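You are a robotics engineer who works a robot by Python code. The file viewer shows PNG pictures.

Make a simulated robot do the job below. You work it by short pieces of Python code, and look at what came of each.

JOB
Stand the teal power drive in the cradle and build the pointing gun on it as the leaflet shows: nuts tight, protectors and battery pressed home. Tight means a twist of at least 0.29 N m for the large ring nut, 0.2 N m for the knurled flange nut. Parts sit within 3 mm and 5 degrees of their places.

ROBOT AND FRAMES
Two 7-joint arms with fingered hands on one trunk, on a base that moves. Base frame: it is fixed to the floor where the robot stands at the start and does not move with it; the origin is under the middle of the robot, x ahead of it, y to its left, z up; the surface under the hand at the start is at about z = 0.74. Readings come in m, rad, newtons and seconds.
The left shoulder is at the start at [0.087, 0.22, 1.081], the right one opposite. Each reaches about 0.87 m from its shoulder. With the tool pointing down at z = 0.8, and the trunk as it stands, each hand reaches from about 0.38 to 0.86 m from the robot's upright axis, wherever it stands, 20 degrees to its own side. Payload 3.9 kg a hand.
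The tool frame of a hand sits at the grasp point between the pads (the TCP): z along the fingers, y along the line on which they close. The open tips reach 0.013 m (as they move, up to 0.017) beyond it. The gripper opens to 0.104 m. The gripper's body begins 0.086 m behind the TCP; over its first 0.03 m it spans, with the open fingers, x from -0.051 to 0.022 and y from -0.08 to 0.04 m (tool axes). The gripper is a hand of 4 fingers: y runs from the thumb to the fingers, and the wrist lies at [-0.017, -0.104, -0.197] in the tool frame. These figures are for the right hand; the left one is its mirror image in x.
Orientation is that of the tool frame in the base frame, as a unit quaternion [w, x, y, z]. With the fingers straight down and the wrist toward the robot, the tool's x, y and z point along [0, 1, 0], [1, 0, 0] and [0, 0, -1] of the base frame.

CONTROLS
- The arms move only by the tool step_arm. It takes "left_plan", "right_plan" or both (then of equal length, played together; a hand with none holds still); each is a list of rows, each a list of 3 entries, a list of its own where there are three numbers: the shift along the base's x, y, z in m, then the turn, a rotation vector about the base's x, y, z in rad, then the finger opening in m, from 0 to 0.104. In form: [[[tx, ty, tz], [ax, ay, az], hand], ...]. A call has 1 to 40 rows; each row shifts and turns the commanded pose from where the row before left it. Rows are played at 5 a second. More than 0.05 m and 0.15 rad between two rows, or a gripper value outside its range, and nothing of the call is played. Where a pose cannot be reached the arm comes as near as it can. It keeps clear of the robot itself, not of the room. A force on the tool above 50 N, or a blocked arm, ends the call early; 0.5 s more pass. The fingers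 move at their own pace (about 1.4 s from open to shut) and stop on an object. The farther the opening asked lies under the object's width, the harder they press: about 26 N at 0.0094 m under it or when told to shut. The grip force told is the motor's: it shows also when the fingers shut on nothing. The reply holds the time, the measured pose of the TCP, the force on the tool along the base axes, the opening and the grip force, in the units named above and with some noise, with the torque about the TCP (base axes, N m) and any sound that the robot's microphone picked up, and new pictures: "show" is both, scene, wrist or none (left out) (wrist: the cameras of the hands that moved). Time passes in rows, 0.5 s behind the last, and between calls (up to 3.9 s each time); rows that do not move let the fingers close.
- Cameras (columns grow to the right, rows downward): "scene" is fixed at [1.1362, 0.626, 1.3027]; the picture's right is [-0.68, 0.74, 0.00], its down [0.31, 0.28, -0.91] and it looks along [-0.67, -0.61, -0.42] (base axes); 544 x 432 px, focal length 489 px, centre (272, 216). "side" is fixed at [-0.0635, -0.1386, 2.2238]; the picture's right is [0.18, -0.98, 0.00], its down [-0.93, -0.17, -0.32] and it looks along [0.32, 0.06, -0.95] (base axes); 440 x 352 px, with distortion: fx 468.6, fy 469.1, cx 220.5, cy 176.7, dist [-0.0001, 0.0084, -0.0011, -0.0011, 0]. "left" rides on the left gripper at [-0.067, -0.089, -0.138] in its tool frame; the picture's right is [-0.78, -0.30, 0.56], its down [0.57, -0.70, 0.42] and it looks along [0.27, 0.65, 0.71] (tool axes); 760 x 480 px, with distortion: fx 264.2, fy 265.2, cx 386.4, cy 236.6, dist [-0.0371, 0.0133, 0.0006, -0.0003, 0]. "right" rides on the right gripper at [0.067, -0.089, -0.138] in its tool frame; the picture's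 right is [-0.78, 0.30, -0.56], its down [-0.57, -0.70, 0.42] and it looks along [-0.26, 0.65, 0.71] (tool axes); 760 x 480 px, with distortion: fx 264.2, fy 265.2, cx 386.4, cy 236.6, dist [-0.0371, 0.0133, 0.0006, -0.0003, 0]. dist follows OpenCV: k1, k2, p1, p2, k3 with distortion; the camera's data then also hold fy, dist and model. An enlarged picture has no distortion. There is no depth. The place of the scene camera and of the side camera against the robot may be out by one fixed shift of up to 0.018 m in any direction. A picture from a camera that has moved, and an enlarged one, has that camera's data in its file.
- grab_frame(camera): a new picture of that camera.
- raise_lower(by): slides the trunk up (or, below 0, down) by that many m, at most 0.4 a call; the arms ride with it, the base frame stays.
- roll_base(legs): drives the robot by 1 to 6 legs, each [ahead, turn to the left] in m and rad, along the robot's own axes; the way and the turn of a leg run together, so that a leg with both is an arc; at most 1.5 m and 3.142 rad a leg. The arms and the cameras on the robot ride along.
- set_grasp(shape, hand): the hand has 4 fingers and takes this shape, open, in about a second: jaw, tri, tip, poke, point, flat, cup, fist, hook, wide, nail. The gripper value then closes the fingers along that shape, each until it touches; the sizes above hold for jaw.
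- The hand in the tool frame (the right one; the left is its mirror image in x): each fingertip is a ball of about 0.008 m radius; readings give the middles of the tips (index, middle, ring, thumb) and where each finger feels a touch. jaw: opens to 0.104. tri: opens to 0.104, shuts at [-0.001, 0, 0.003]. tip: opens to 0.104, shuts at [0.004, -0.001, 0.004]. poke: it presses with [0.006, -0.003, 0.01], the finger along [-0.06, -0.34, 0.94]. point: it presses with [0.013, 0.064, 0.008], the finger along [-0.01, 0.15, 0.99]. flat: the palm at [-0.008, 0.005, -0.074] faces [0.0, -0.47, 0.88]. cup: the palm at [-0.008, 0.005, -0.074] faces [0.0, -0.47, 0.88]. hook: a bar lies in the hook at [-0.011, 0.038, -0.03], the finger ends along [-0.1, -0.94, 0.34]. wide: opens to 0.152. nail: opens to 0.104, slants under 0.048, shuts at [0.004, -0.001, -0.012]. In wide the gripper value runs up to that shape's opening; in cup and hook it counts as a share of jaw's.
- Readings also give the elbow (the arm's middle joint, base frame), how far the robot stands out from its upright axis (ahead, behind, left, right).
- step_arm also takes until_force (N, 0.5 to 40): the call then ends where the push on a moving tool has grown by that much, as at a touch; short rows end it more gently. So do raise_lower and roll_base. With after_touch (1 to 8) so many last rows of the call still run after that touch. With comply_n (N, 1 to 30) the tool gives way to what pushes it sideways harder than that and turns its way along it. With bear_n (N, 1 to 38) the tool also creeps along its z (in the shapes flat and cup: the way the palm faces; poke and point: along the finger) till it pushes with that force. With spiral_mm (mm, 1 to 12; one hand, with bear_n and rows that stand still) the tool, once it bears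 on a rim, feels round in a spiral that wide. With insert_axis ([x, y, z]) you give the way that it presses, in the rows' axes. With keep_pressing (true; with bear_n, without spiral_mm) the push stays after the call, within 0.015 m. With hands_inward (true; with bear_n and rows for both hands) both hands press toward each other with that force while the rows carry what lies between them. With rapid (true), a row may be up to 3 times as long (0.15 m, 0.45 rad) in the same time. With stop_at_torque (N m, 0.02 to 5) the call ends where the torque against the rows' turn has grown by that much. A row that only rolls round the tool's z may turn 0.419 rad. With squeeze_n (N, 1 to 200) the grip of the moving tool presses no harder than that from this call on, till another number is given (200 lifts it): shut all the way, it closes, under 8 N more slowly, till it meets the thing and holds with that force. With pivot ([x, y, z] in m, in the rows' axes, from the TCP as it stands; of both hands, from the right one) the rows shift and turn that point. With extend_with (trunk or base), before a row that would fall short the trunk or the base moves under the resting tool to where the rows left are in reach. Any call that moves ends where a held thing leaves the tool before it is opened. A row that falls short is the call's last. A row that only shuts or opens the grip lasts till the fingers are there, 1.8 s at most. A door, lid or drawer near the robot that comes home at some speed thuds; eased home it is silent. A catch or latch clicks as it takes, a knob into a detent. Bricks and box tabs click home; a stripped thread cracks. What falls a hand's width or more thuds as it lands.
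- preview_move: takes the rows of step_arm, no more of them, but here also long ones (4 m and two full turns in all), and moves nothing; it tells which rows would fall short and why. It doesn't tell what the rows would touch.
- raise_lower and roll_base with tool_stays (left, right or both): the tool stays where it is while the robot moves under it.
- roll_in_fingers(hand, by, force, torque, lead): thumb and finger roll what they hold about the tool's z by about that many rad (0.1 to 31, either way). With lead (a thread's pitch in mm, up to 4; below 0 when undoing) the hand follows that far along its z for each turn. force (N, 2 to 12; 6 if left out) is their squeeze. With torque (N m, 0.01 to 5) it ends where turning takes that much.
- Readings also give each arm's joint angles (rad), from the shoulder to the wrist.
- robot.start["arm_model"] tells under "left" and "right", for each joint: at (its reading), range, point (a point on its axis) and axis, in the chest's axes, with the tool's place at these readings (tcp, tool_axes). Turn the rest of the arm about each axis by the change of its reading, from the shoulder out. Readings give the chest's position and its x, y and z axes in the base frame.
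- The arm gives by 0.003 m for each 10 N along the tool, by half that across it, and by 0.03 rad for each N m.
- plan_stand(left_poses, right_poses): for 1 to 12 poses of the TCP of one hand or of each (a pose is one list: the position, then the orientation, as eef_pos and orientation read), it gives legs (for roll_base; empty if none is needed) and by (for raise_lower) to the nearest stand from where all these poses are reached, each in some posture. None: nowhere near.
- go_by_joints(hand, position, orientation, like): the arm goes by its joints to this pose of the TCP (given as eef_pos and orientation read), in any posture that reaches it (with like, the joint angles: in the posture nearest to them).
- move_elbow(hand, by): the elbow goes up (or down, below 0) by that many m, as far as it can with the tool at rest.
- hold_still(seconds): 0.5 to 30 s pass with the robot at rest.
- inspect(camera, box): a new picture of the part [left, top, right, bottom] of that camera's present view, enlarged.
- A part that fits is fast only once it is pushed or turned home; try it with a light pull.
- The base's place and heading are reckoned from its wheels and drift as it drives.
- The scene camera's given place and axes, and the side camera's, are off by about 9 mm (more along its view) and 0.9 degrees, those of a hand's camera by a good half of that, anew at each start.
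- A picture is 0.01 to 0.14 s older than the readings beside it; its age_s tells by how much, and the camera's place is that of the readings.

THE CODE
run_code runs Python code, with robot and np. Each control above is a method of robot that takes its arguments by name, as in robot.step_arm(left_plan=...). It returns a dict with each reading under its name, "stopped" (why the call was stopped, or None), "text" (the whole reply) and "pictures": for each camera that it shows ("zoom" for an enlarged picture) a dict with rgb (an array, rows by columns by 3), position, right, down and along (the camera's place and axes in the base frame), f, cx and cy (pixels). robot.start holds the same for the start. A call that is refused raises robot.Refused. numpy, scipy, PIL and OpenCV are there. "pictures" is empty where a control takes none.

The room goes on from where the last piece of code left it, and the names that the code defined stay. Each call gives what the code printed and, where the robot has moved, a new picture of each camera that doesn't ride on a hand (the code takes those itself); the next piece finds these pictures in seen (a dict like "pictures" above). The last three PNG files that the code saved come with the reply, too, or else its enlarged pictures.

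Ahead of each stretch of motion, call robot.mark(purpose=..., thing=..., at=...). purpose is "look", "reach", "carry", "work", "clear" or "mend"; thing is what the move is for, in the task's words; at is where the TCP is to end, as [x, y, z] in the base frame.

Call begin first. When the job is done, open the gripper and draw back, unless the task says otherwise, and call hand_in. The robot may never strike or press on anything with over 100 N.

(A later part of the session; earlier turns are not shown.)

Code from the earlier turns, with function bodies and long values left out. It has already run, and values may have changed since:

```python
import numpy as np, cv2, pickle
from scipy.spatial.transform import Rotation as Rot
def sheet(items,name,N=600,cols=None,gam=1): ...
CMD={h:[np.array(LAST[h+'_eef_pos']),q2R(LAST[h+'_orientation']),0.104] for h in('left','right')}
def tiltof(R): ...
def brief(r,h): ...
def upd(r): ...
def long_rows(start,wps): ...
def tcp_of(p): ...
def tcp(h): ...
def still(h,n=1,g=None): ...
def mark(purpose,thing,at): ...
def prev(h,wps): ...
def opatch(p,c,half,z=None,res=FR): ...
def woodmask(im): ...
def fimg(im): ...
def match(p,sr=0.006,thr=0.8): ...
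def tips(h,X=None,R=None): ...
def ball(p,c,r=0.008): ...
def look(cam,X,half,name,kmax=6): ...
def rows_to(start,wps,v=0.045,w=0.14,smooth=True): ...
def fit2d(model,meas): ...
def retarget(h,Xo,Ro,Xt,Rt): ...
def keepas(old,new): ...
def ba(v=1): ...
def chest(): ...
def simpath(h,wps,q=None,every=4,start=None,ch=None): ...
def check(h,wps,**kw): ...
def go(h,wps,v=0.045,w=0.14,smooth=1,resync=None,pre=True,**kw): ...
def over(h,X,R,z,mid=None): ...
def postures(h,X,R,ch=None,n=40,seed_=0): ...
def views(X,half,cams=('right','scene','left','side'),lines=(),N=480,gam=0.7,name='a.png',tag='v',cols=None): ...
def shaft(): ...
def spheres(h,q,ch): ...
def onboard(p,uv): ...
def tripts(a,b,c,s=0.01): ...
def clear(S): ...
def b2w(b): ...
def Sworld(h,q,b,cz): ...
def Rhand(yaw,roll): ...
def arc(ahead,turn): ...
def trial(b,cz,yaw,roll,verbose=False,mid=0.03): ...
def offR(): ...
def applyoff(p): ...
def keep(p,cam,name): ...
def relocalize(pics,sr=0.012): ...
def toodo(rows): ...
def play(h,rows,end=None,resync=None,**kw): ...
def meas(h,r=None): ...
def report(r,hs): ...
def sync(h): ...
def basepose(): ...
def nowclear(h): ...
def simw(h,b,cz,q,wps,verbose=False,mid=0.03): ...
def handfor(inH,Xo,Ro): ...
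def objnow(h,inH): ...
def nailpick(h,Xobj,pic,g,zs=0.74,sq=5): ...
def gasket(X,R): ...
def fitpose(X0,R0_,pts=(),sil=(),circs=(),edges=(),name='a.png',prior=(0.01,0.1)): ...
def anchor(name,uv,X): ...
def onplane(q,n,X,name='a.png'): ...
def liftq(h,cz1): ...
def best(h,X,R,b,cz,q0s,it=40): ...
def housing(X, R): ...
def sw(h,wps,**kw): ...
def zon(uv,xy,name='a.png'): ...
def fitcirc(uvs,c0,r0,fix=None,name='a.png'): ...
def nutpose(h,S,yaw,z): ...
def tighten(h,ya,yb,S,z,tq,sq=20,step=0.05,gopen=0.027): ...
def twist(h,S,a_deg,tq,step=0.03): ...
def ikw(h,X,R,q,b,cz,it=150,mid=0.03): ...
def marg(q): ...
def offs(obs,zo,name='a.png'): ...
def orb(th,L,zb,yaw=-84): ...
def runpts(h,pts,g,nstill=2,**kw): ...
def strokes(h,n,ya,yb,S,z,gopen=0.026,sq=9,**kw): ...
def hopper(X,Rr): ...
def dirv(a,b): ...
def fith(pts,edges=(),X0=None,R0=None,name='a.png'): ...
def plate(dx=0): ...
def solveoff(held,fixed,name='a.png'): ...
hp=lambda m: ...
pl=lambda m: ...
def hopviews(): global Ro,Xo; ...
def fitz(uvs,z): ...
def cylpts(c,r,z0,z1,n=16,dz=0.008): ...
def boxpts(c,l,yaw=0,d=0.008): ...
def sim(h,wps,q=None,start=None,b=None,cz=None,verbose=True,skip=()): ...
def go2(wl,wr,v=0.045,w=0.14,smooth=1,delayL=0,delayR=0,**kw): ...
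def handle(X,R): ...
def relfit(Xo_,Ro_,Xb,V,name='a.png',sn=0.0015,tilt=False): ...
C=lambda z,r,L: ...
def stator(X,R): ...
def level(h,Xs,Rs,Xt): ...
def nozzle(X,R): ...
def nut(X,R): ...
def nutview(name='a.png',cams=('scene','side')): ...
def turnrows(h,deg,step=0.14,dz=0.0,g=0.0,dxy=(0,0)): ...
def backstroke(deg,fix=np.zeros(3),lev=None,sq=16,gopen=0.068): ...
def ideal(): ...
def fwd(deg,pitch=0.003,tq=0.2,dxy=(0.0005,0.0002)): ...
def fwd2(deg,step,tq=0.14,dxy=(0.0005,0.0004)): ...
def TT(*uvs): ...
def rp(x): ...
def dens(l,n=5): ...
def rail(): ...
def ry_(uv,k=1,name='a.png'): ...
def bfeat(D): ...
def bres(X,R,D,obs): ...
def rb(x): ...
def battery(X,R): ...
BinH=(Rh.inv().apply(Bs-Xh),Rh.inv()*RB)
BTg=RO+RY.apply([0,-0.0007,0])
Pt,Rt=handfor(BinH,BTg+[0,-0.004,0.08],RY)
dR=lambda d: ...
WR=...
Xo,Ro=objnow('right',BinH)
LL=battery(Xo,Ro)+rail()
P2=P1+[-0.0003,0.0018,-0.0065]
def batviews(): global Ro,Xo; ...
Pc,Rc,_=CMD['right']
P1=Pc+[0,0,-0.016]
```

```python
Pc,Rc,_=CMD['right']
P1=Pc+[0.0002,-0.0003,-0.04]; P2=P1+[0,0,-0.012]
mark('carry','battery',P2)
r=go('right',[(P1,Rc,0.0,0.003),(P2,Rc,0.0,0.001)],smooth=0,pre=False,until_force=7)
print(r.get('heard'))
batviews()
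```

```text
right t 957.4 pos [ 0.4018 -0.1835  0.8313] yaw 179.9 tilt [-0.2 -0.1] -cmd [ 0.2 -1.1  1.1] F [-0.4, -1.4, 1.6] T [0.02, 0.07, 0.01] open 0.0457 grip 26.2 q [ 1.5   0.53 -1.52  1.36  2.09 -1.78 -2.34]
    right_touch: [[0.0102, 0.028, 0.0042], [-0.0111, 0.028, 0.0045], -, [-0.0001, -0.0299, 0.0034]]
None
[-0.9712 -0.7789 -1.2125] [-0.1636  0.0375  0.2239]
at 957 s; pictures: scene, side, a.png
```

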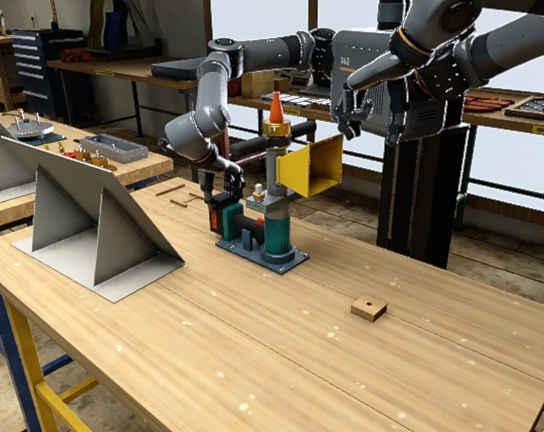

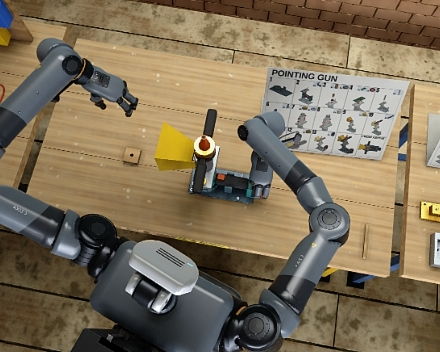

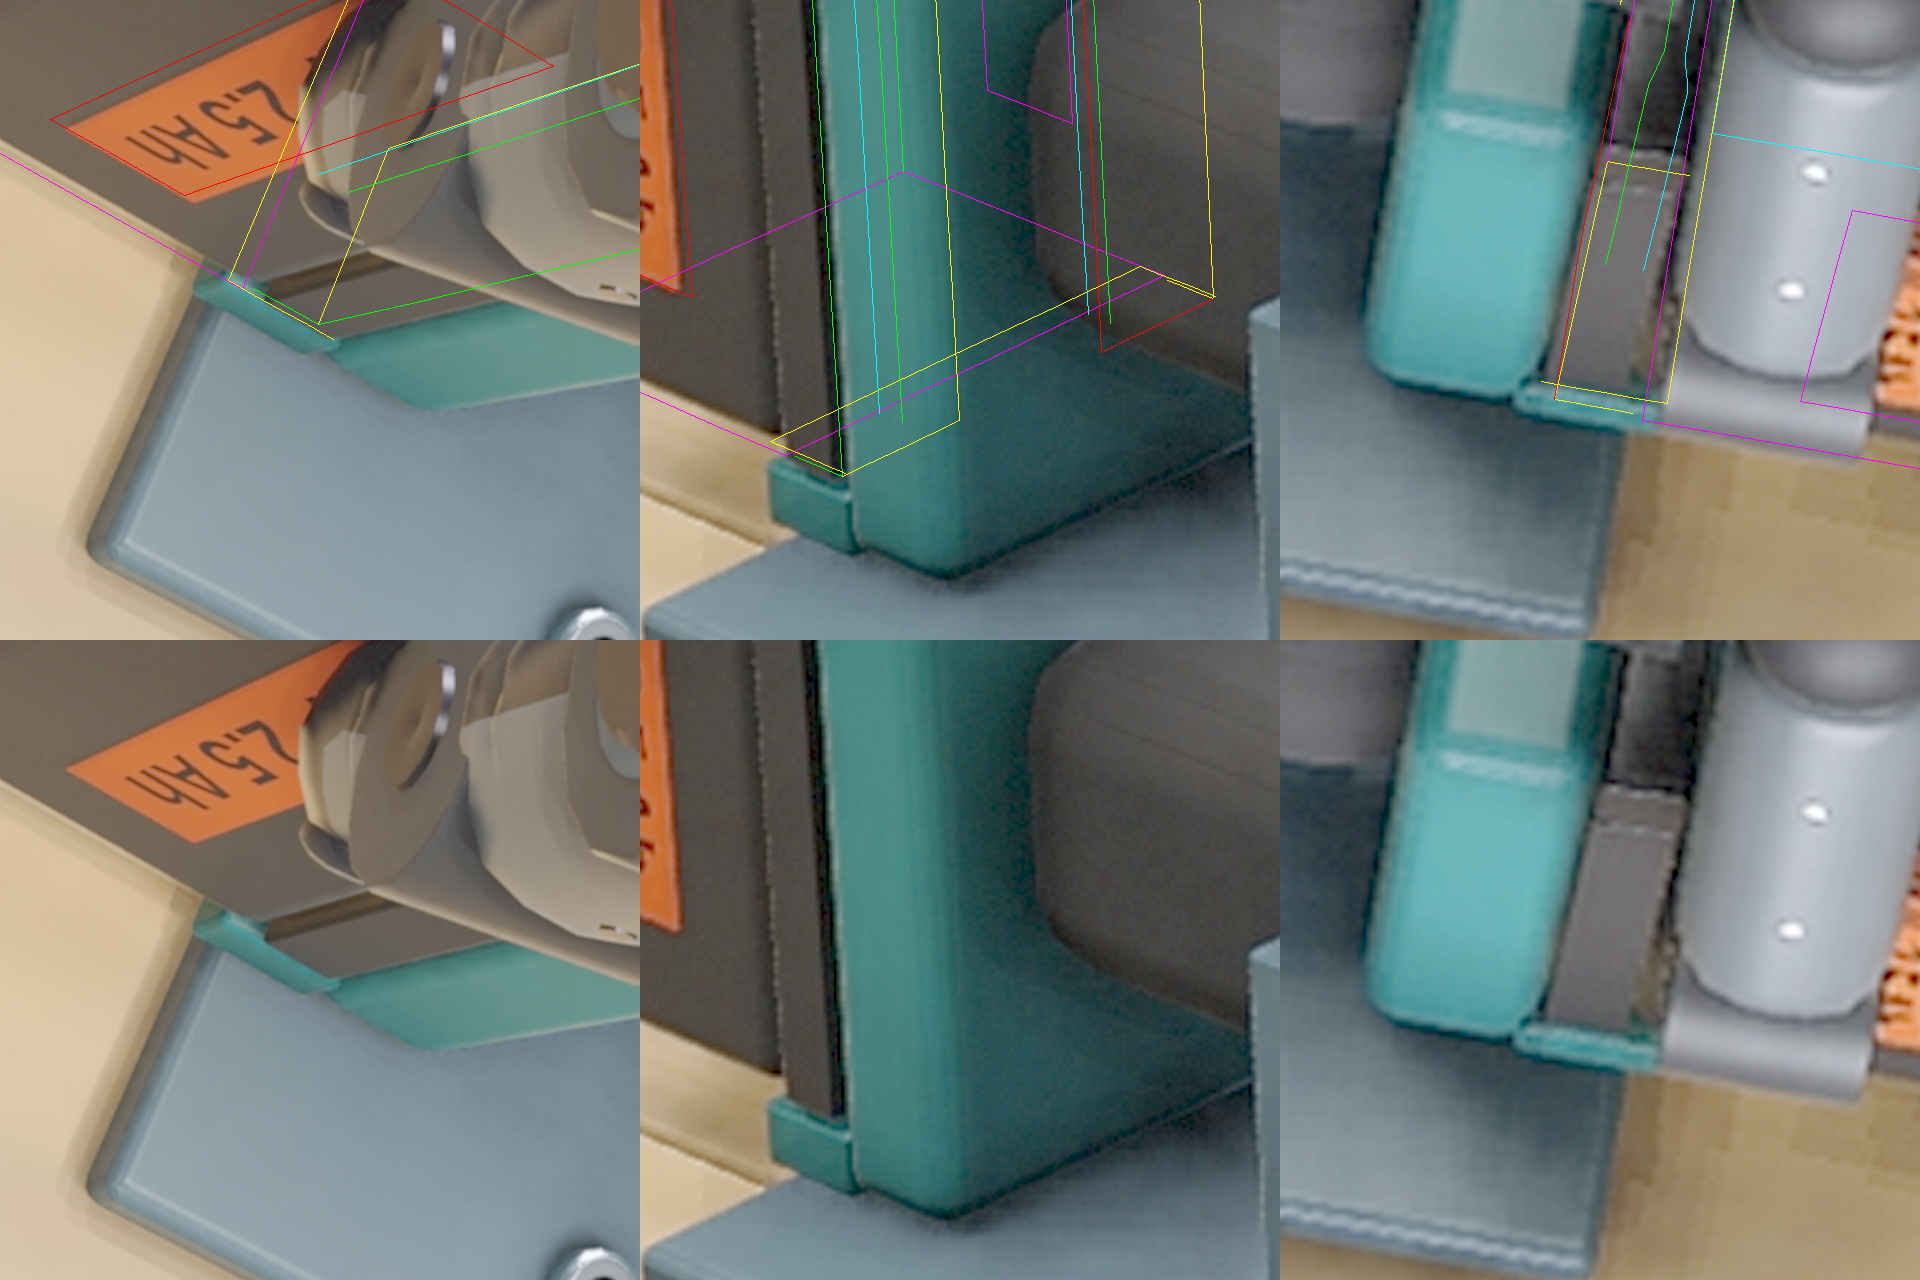

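```python
Pc,Rc,_=CMD['right']
P2=Pc+[0,-0.0002,-0.009]
mark('work','battery',P2)
r=go('right',[(P2,Rc,0.0,0.0007)],smooth=0,pre=False,until_force=16)
print(r.get('heard'))
batviews()
```

```text
right t 960.1 pos [ 0.4015 -0.183   0.8298] yaw 180.0 tilt [ 0.1 -0.2] -cmd [-0.1 -0.4  8.6] F [1.1, -2.4, 16.4] T [-0.01, 0.12, 0.03] open 0.0459 grip 26.0 q [ 1.51  0.53 -1.54  1.36  2.1  -1.77 -2.35]
    right_touch: [[0.0104, 0.0278, 0.0032], [-0.011, 0.0287, 0.0041], -, [0.0003, -0.0308, 0.0035]] | heard: snap
snap
[-0.4283 -1.2216 -3.0558] [-0.2076 -0.2666  0.2775]
at 960 s; pictures: scene, side, a.png
```

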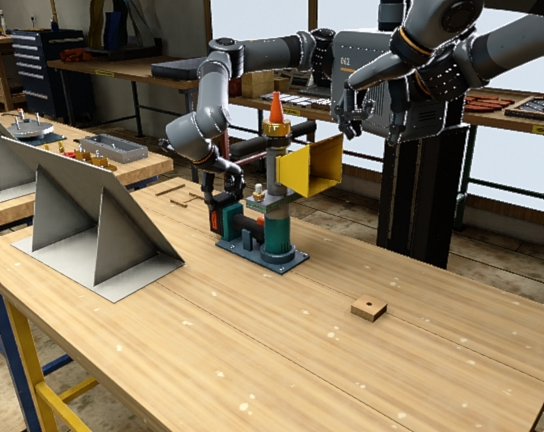

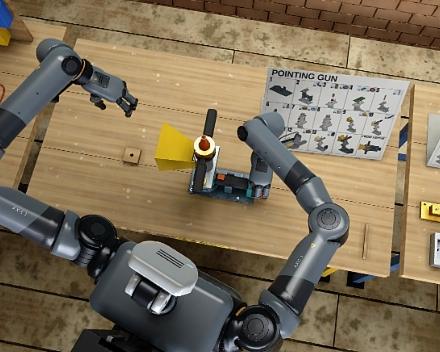

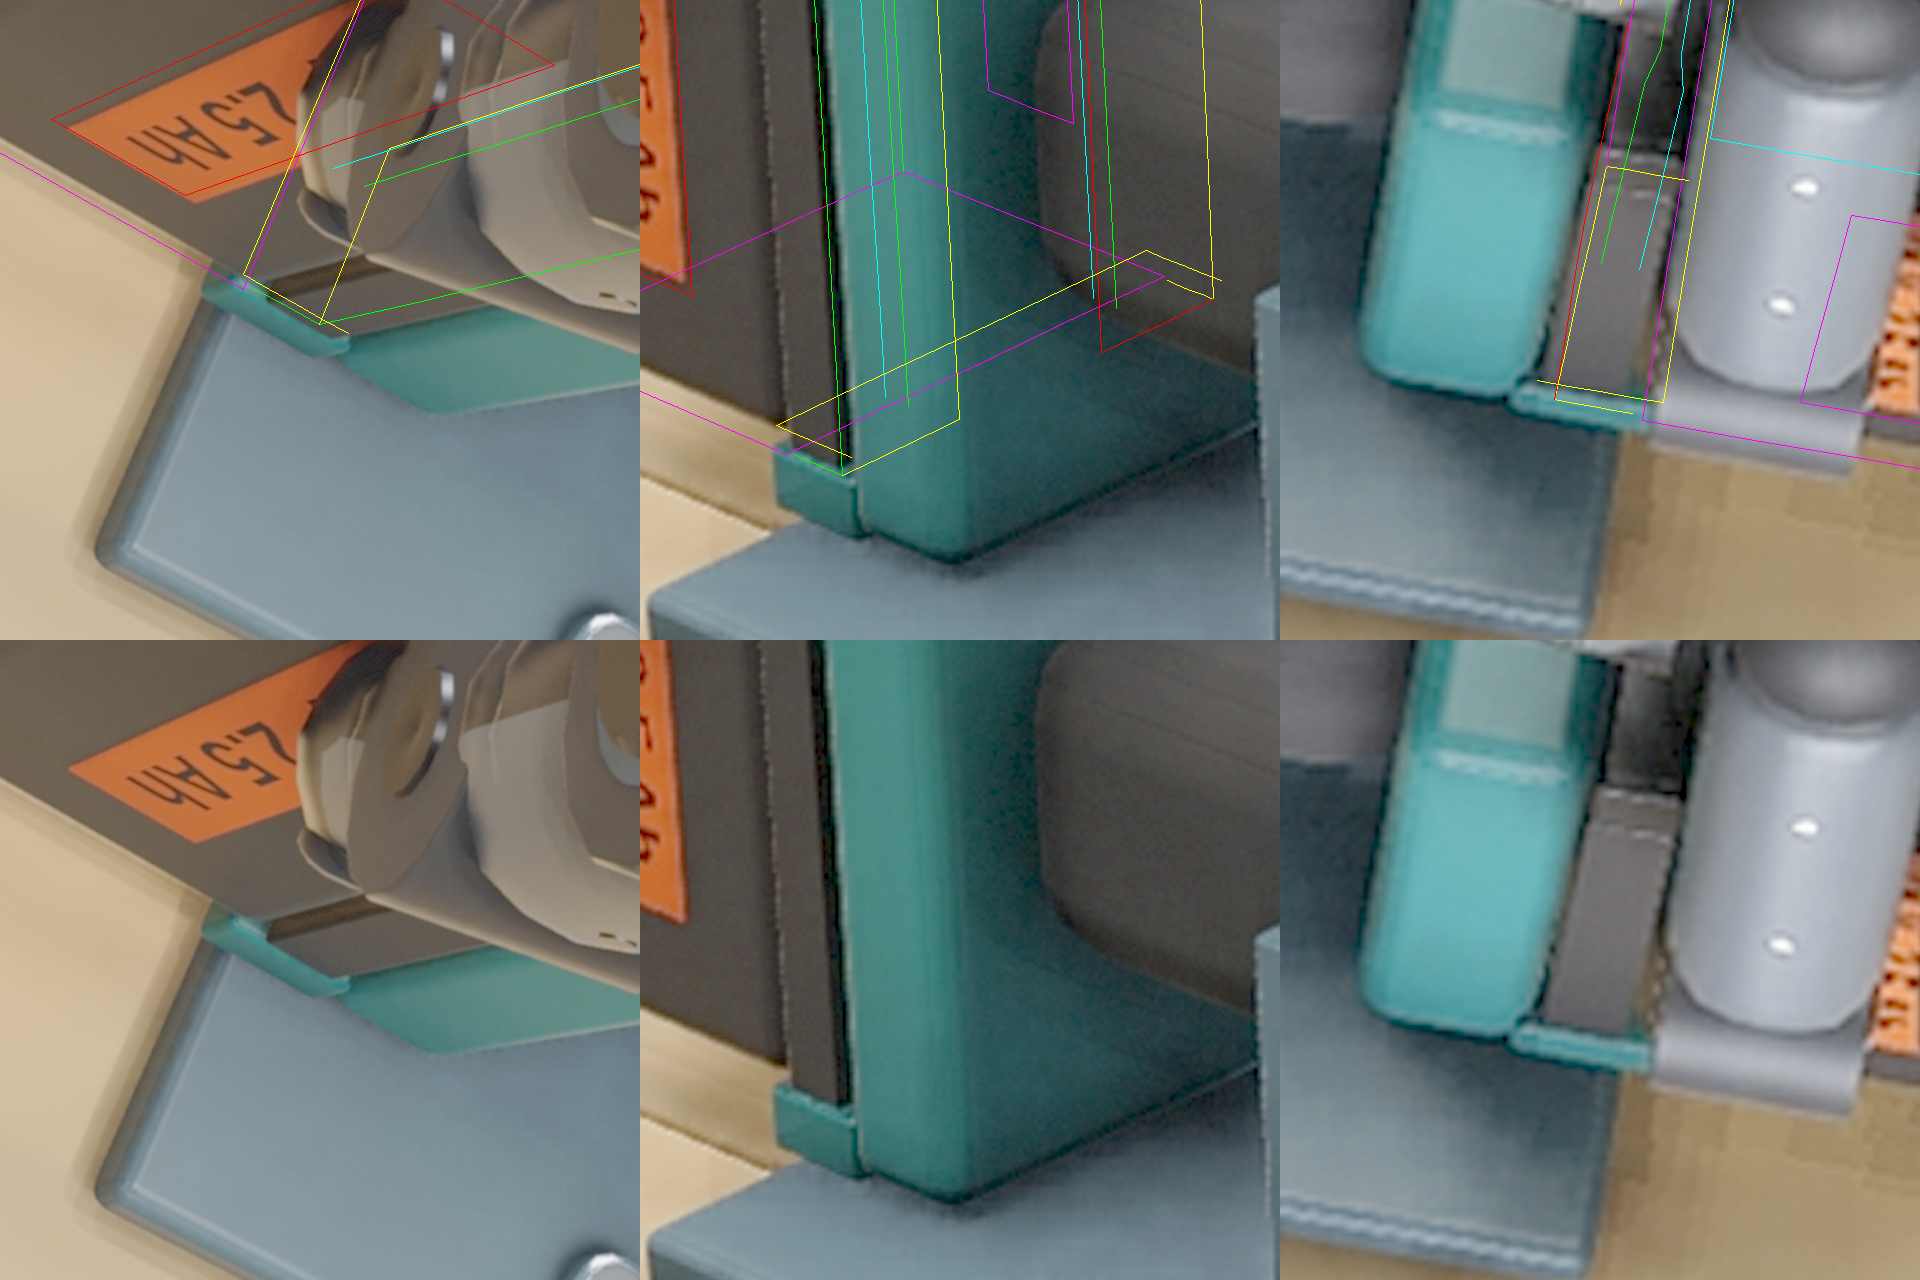

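```python
mark('work','battery',tcp('right')[0]+[0,0,0.002])
r=play('right',[[[0,0.0002,0.0015],[0,0,0],0.0]]*5+[[[0,0,0.0005],[0,0,0],0.0]]*2+[[[0,0,0],[0,0,0],0.0]]*3)
print(r.get('heard'))
batviews()
```

```text
right t 962.2 pos [ 0.4012 -0.183   0.8309] yaw 179.9 tilt [-0.2 -0.3] -cmd [-0.3 -1.4  1.2] F [0.0, -4.7, 0.4] T [0.02, 0.04, -0.03] open 0.0458 grip 25.3 q [ 1.51  0.53 -1.53  1.37  2.1  -1.77 -2.34]
    right_mean force: [0.82, -4.82, 0.86] | right_touch: [[0.0094, 0.0274, 0.004], [-0.011, 0.0281, 0.0037], -, [0.0, -0.03, 0.0032]]
None
[-1.9792 -0.7786 -2.1851] [-0.2843  0.0541  0.1915]
at 962 s; pictures: scene, side, a.png
```

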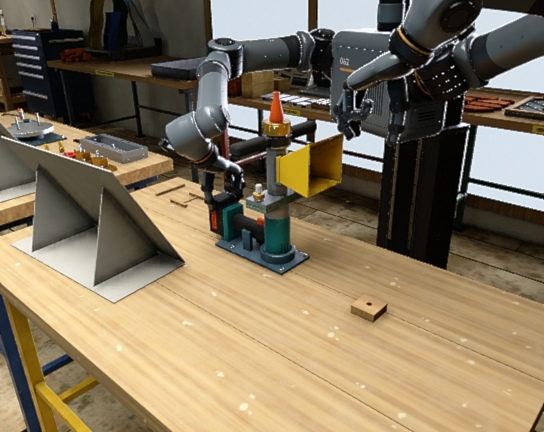

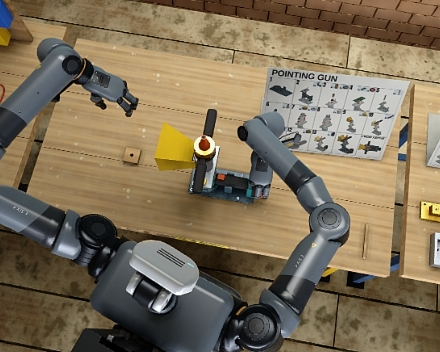

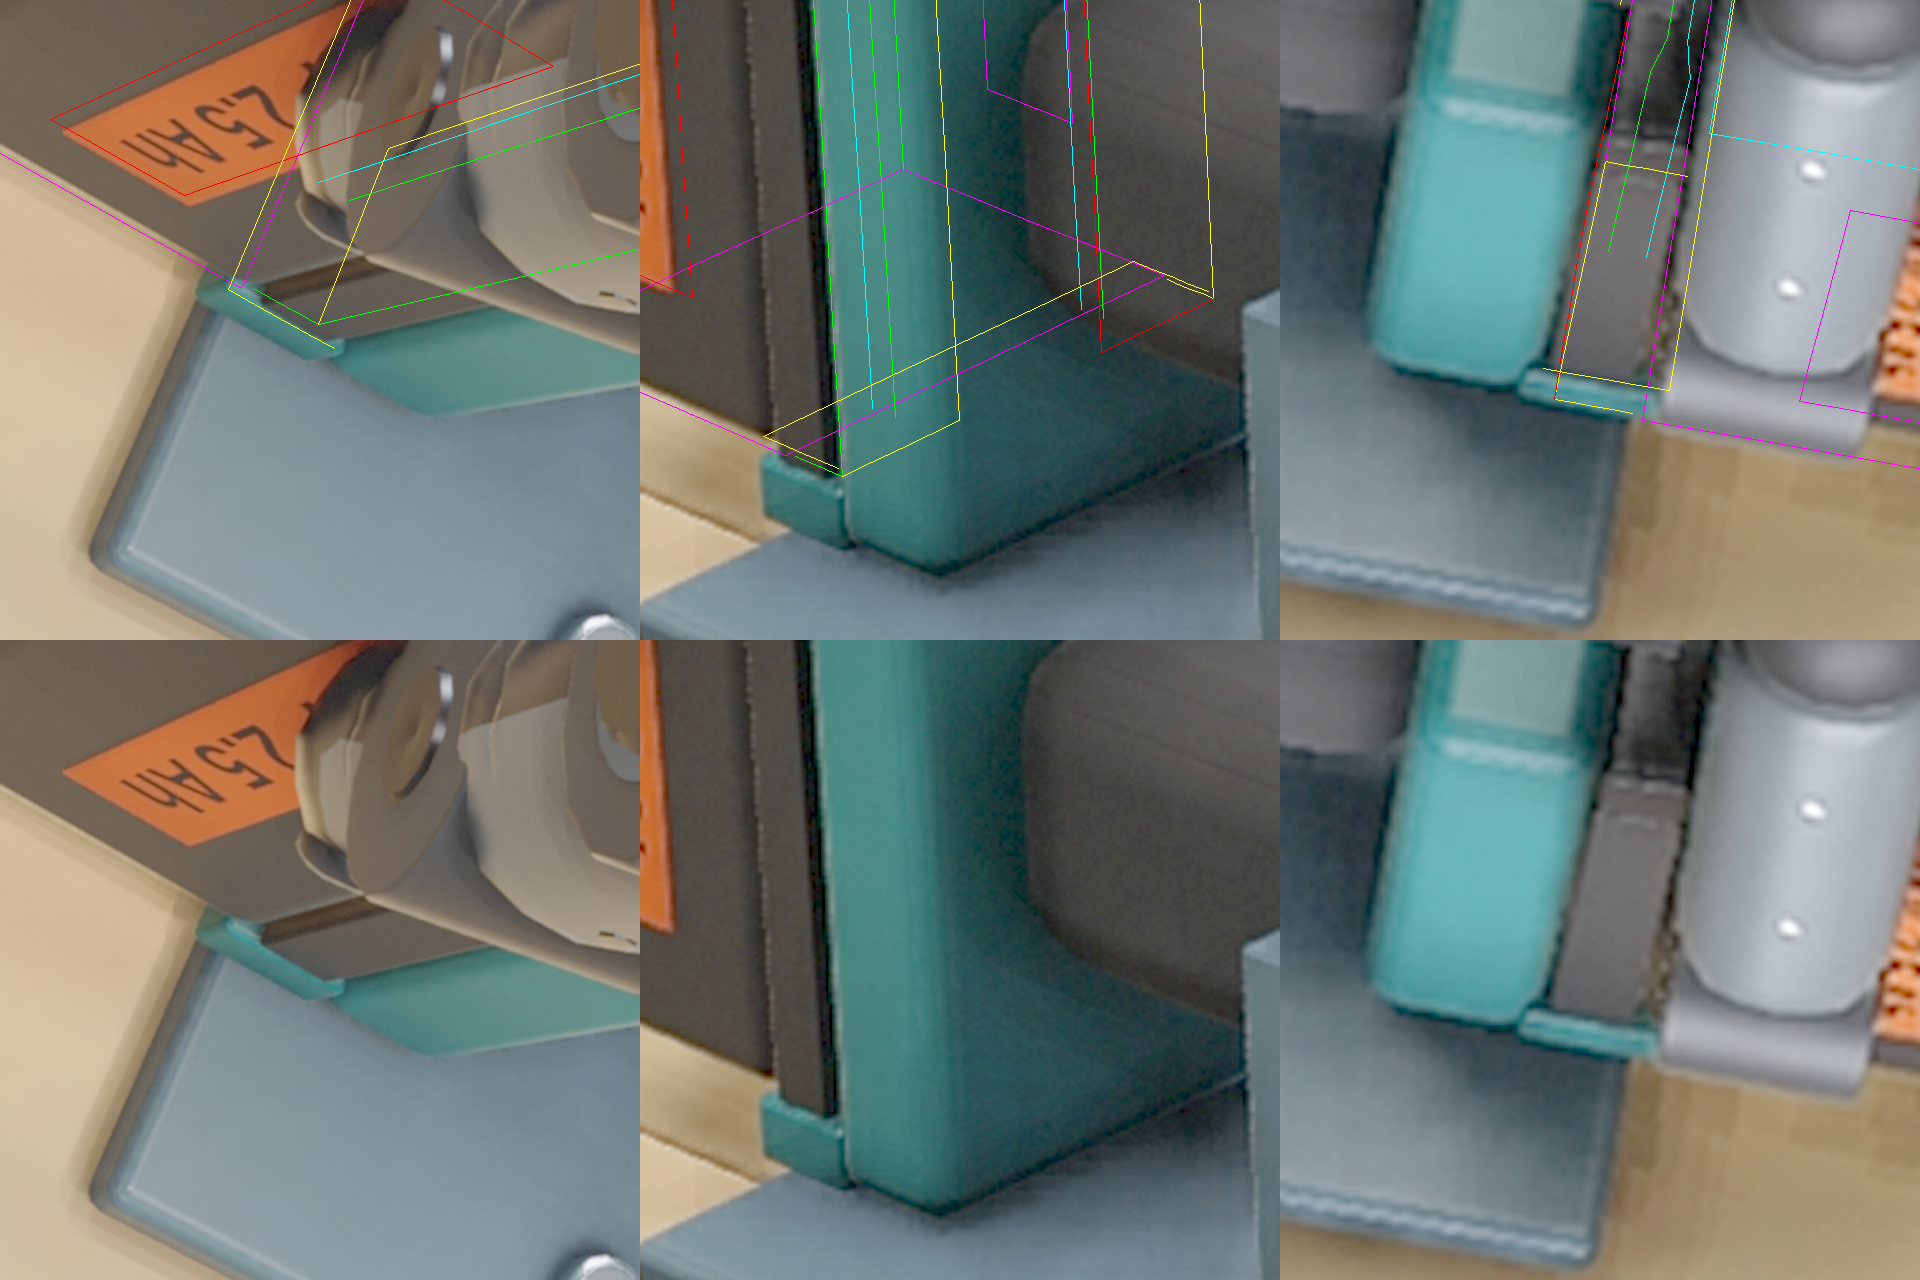

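```python
r=play('right',[[[0.0001,-0.0004,0.0008],[0,0,0],0.0]]*4+[[[0,0,0],[0,0,0],0.0]]*3)
print(r.get('heard'))
batviews()
```

```text
right t 963.7 pos [ 0.4019 -0.1834  0.8316] yaw 179.9 tilt [-0.2  0. ] -cmd [-0.1 -0.2 -1.3] F [0.9, -2.2, -4.9] T [0.04, 0.02, -0.05] open 0.0458 grip 26.3 q [ 1.51  0.54 -1.53  1.37  2.1  -1.77 -2.34]
    right_mean force: [1.26, -2.61, -4.21] | right_touch: [[0.0103, 0.0284, 0.0039], [-0.0111, 0.0279, 0.0035], -, [0.0006, -0.0296, 0.003]]
None
[-0.7442 -1.0796 -1.1145] [-0.0136  0.0694  0.1967]
at 964 s; pictures: scene, side, a.png
```

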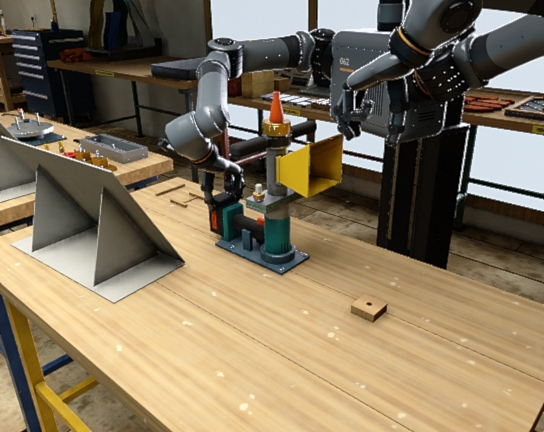

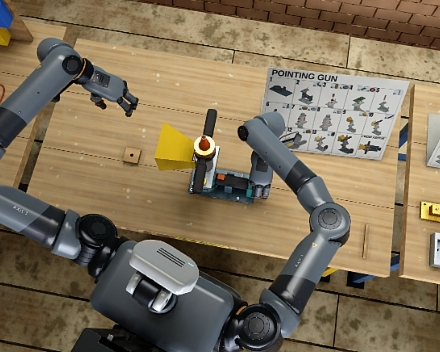

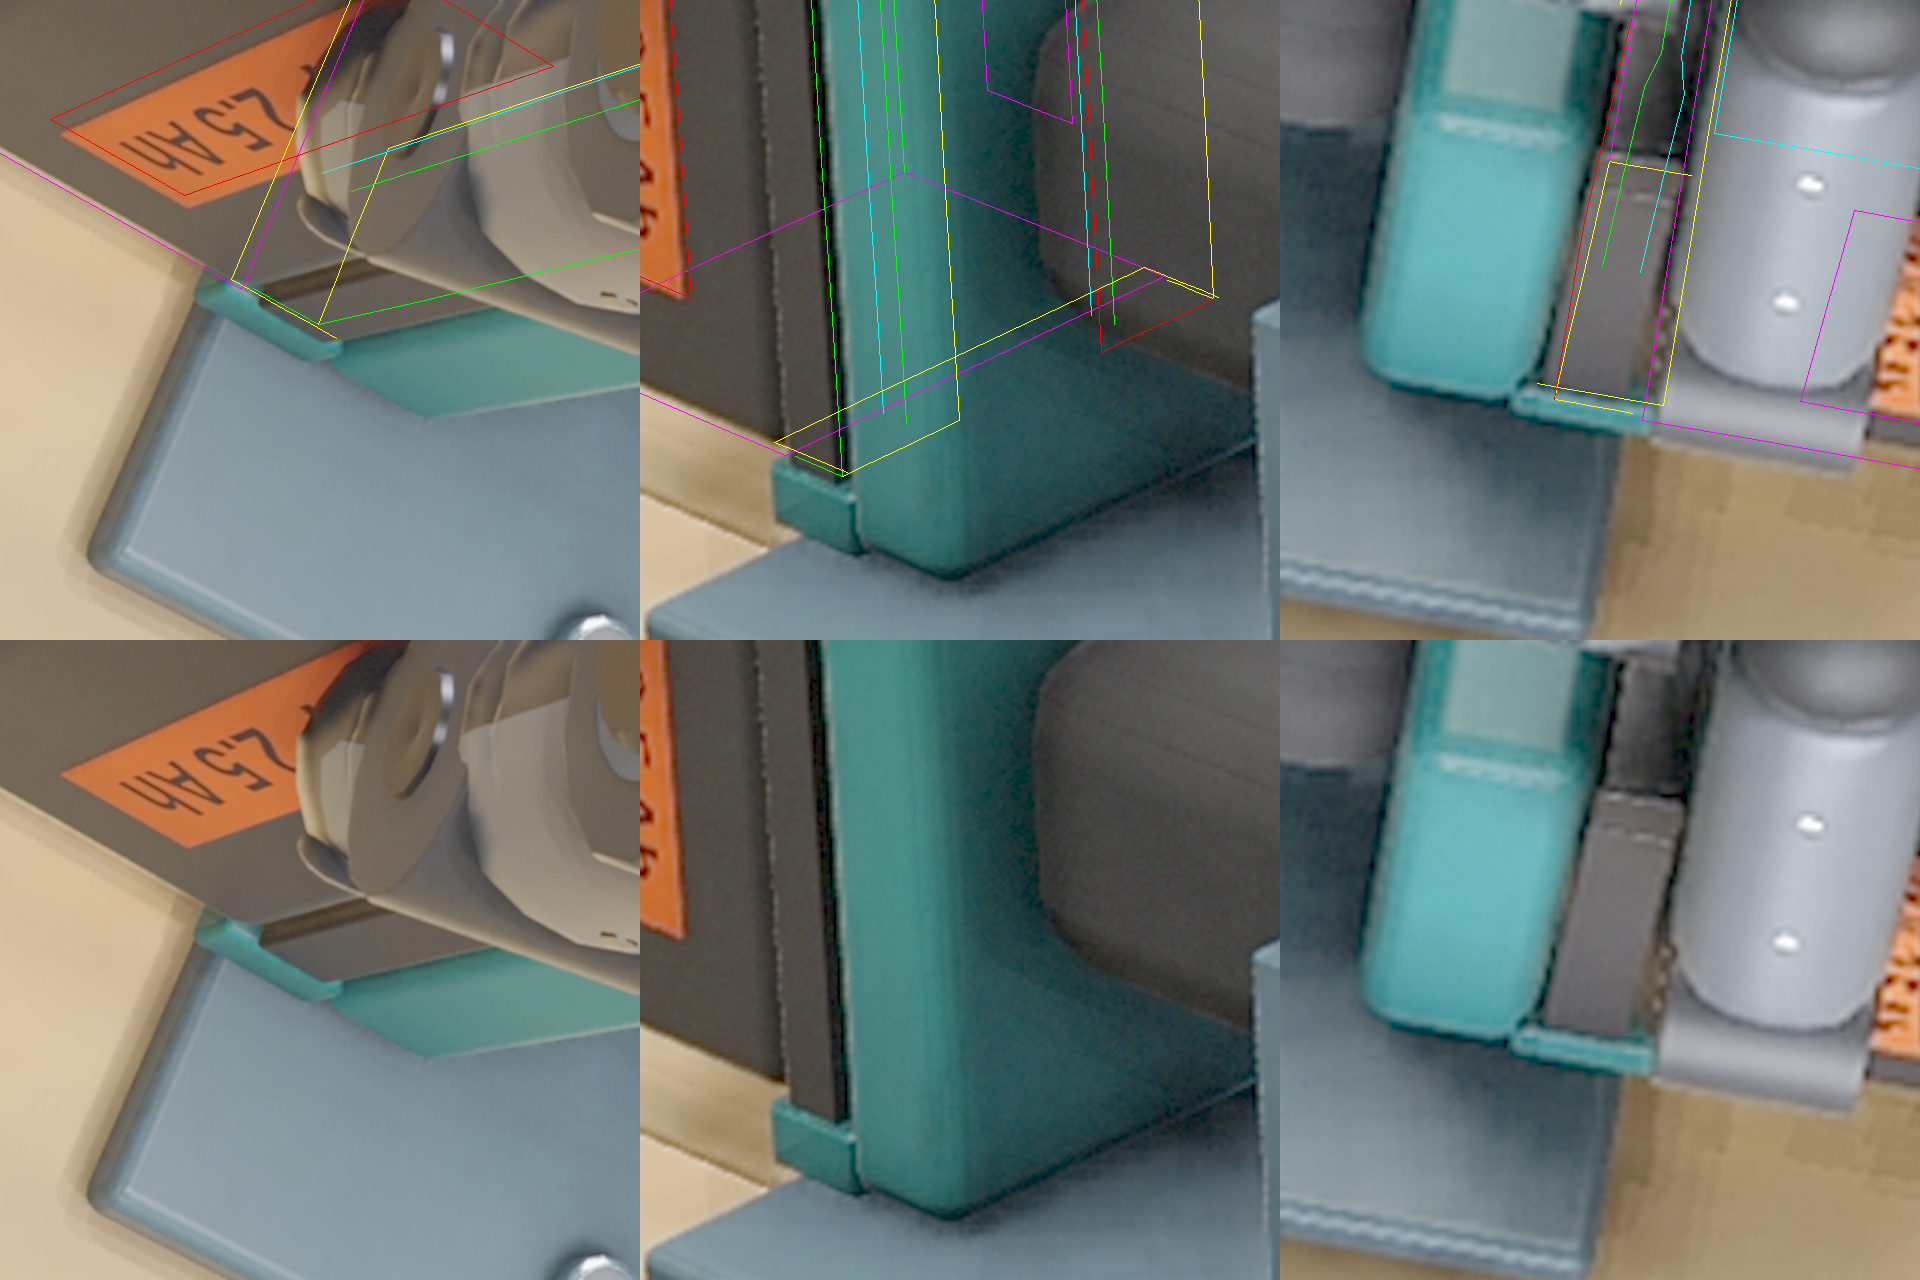

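```python
r=play('right',[[[0.0002,-0.0004,0.0008],[0,0,0],0.0]]*2+[[[0,0,0],[0,0,0],0.0]]*3)
print(r.get('heard'))
batviews()
```

```text
right t 964.8 pos [ 0.4029 -0.1828  0.8324] yaw 179.9 tilt [-0.1 -0.1] -cmd [ 0.5  1.2 -2.1] F [-0.8, 1.2, -9.8] T [0.03, 0.07, -0.06] open 0.0457 grip 25.5 q [ 1.51  0.54 -1.53  1.37  2.1  -1.77 -2.34]
    right_mean force: [0.43, 0.35, -9.37] | right_touch: [[0.0098, 0.0271, 0.0038], [-0.0114, 0.0284, 0.0044], -, [-0.0007, -0.0302, 0.003]]
None
[ 0.8091 -0.4282 -0.4184] [-0.0945 -0.0398  0.1664]
at 965 s; pictures: scene, side, a.png
```

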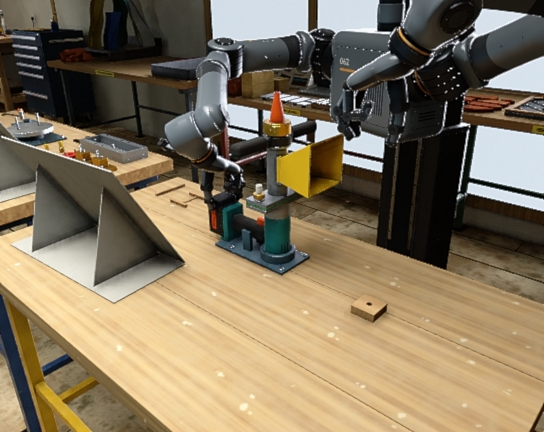

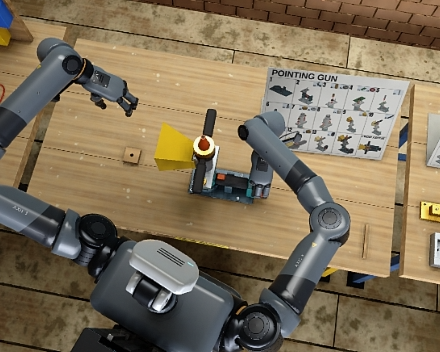

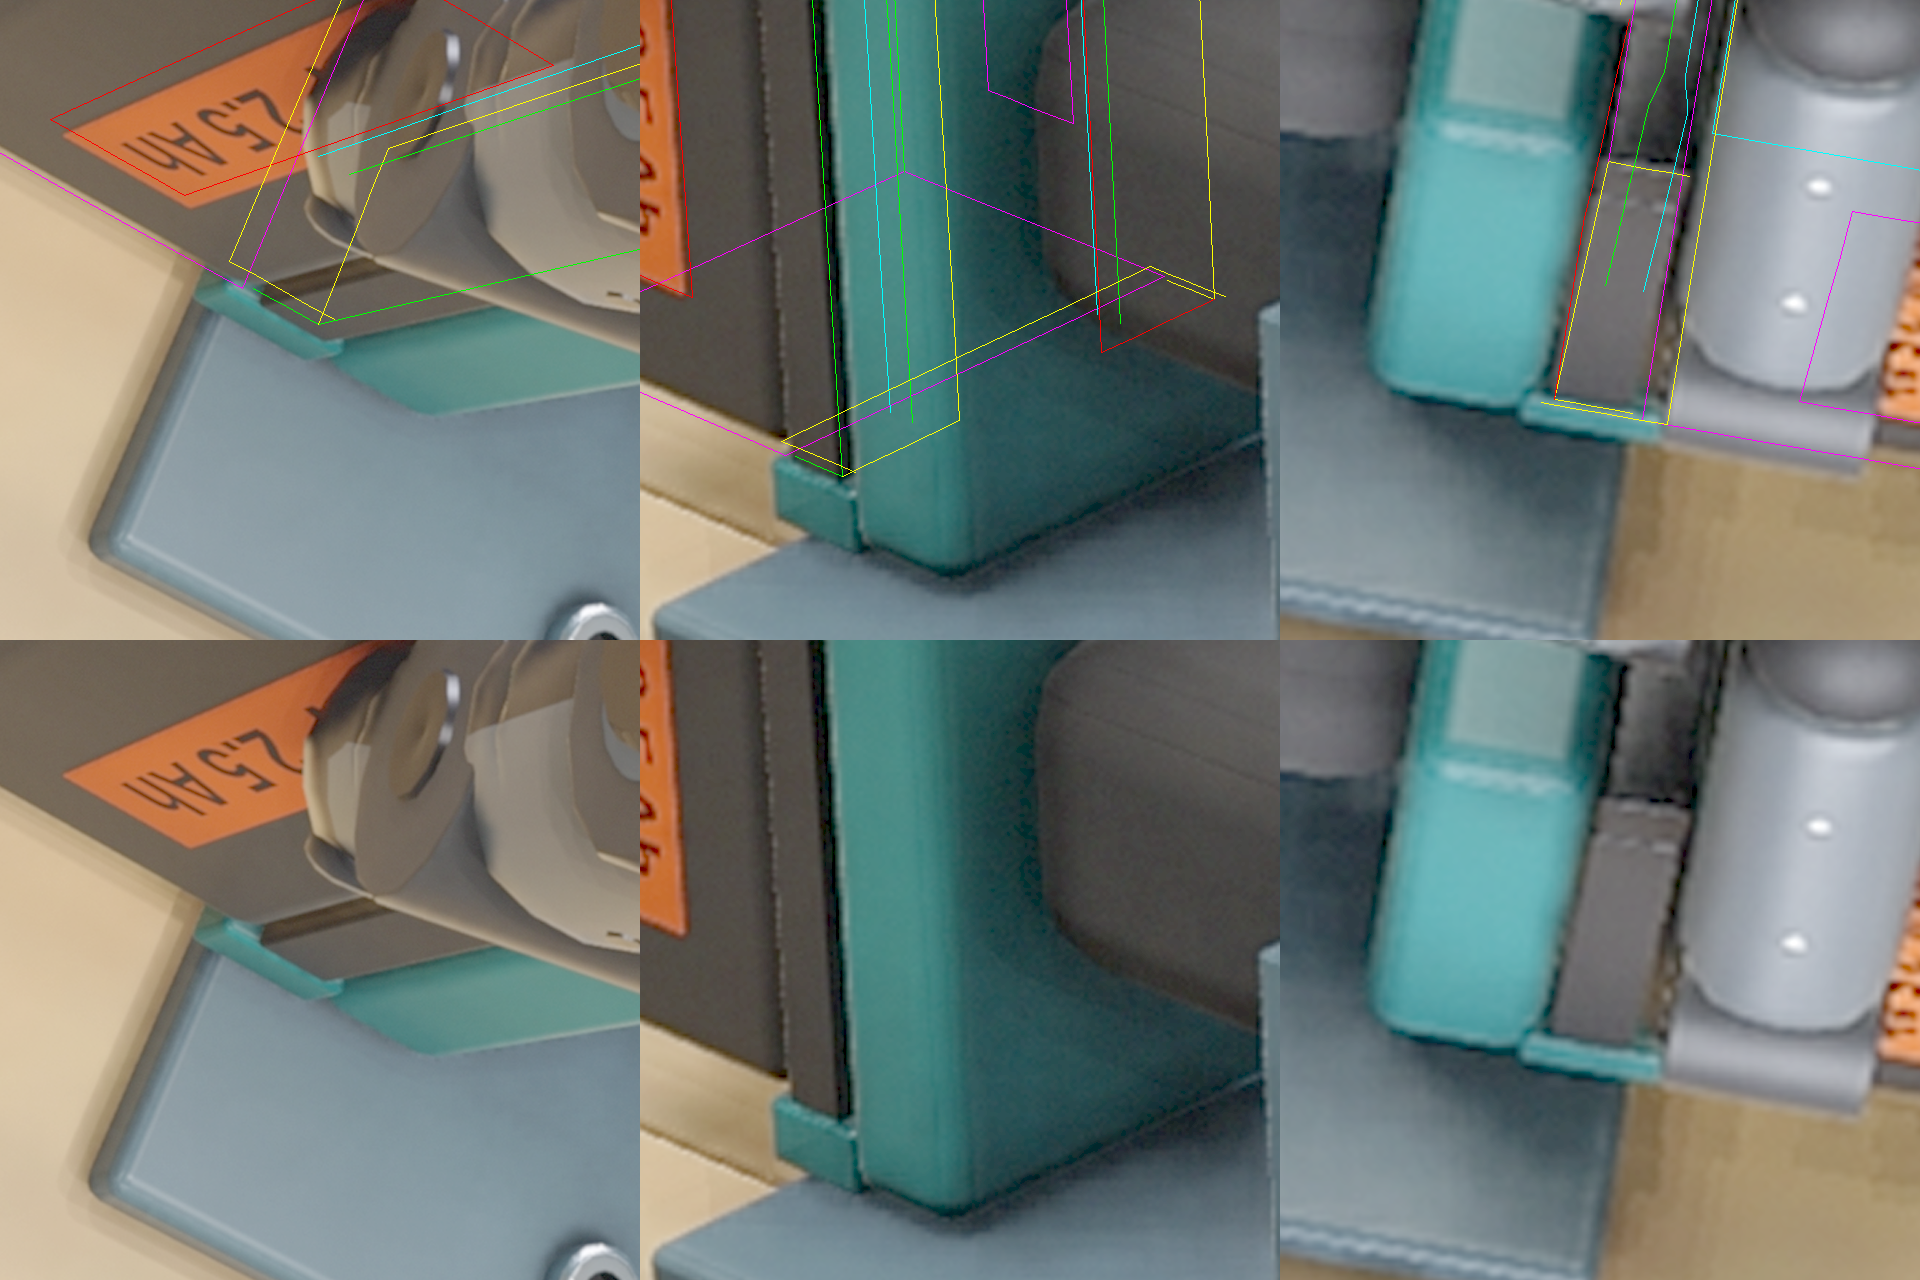

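```python
Pe=np.array([0.39,-0.31,0.99])
mark('clear','battery',Pe)
r=play('right',[[[0,0,-0.0015],[0,0,0],0.0]]*2+[[[0,0,0],[0,0,0],0.08]])
print(r.get('heard'))
sync('right'); P,R,_=CMD['right']
WR=[(P+[0,0,0.025],R,0.082,0.013),(P+[0,-0.005,0.07],R,0.082,0.03),(Pe,Rot.from_euler('z',-50,degrees=True)*R,0.09)]
sim('right',WR)
r=go('right',WR)
print(r.get('heard'))
G=np.array([0.4023,-0.04,0.92])
look('scene',G,0.22,'f1'); look('side',G,0.2,'f2')
sheet([('f1',G,0.21),('f2',G,0.19)],'a.png',N=950,gam=0.7)
```

```text
right t 966.5 pos [ 0.4015 -0.1827  0.8313] yaw -179.9 tilt [-0.1 -0.1] -cmd [-0.9  1.3 -0.2] F [0.9, -0.3, 0.1] T [-0.01, 0.0, -0.02] open 0.0804 grip 0.0 q [ 1.51  0.53 -1.53  1.36  2.1  -1.77 -2.34]
None
[ 0.401 -0.183  0.856] -180 e0.0000 dq0.02 [ 1.53  0.56 -1.5   1.4   2.12 -1.81 -2.32] {}
[ 0.401 -0.188  0.901] -180 e0.0000 dq0.02 [ 1.6   0.61 -1.47  1.43  2.19 -1.86 -2.3 ] {}
[ 0.39 -0.31  0.99] 130 e0.0000 dq0.05 [ 1.53  1.07 -1.28  1.48  2.38 -1.78 -1.75] {}
right t 969.3 pos [ 0.3892 -0.3113  0.9897] yaw 130.0 tilt [-0.2  0.1] -cmd [-0.8 -1.3 -0.3] F [-0.2, -1.1, 0.5] T [0.01, 0.0, 0.0] open 0.0904 grip 0.1 q [ 1.63  1.08 -1.44  1.47  2.45 -1.73 -1.81]
None
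at 969 s; pictures: scene, side, a.png
```

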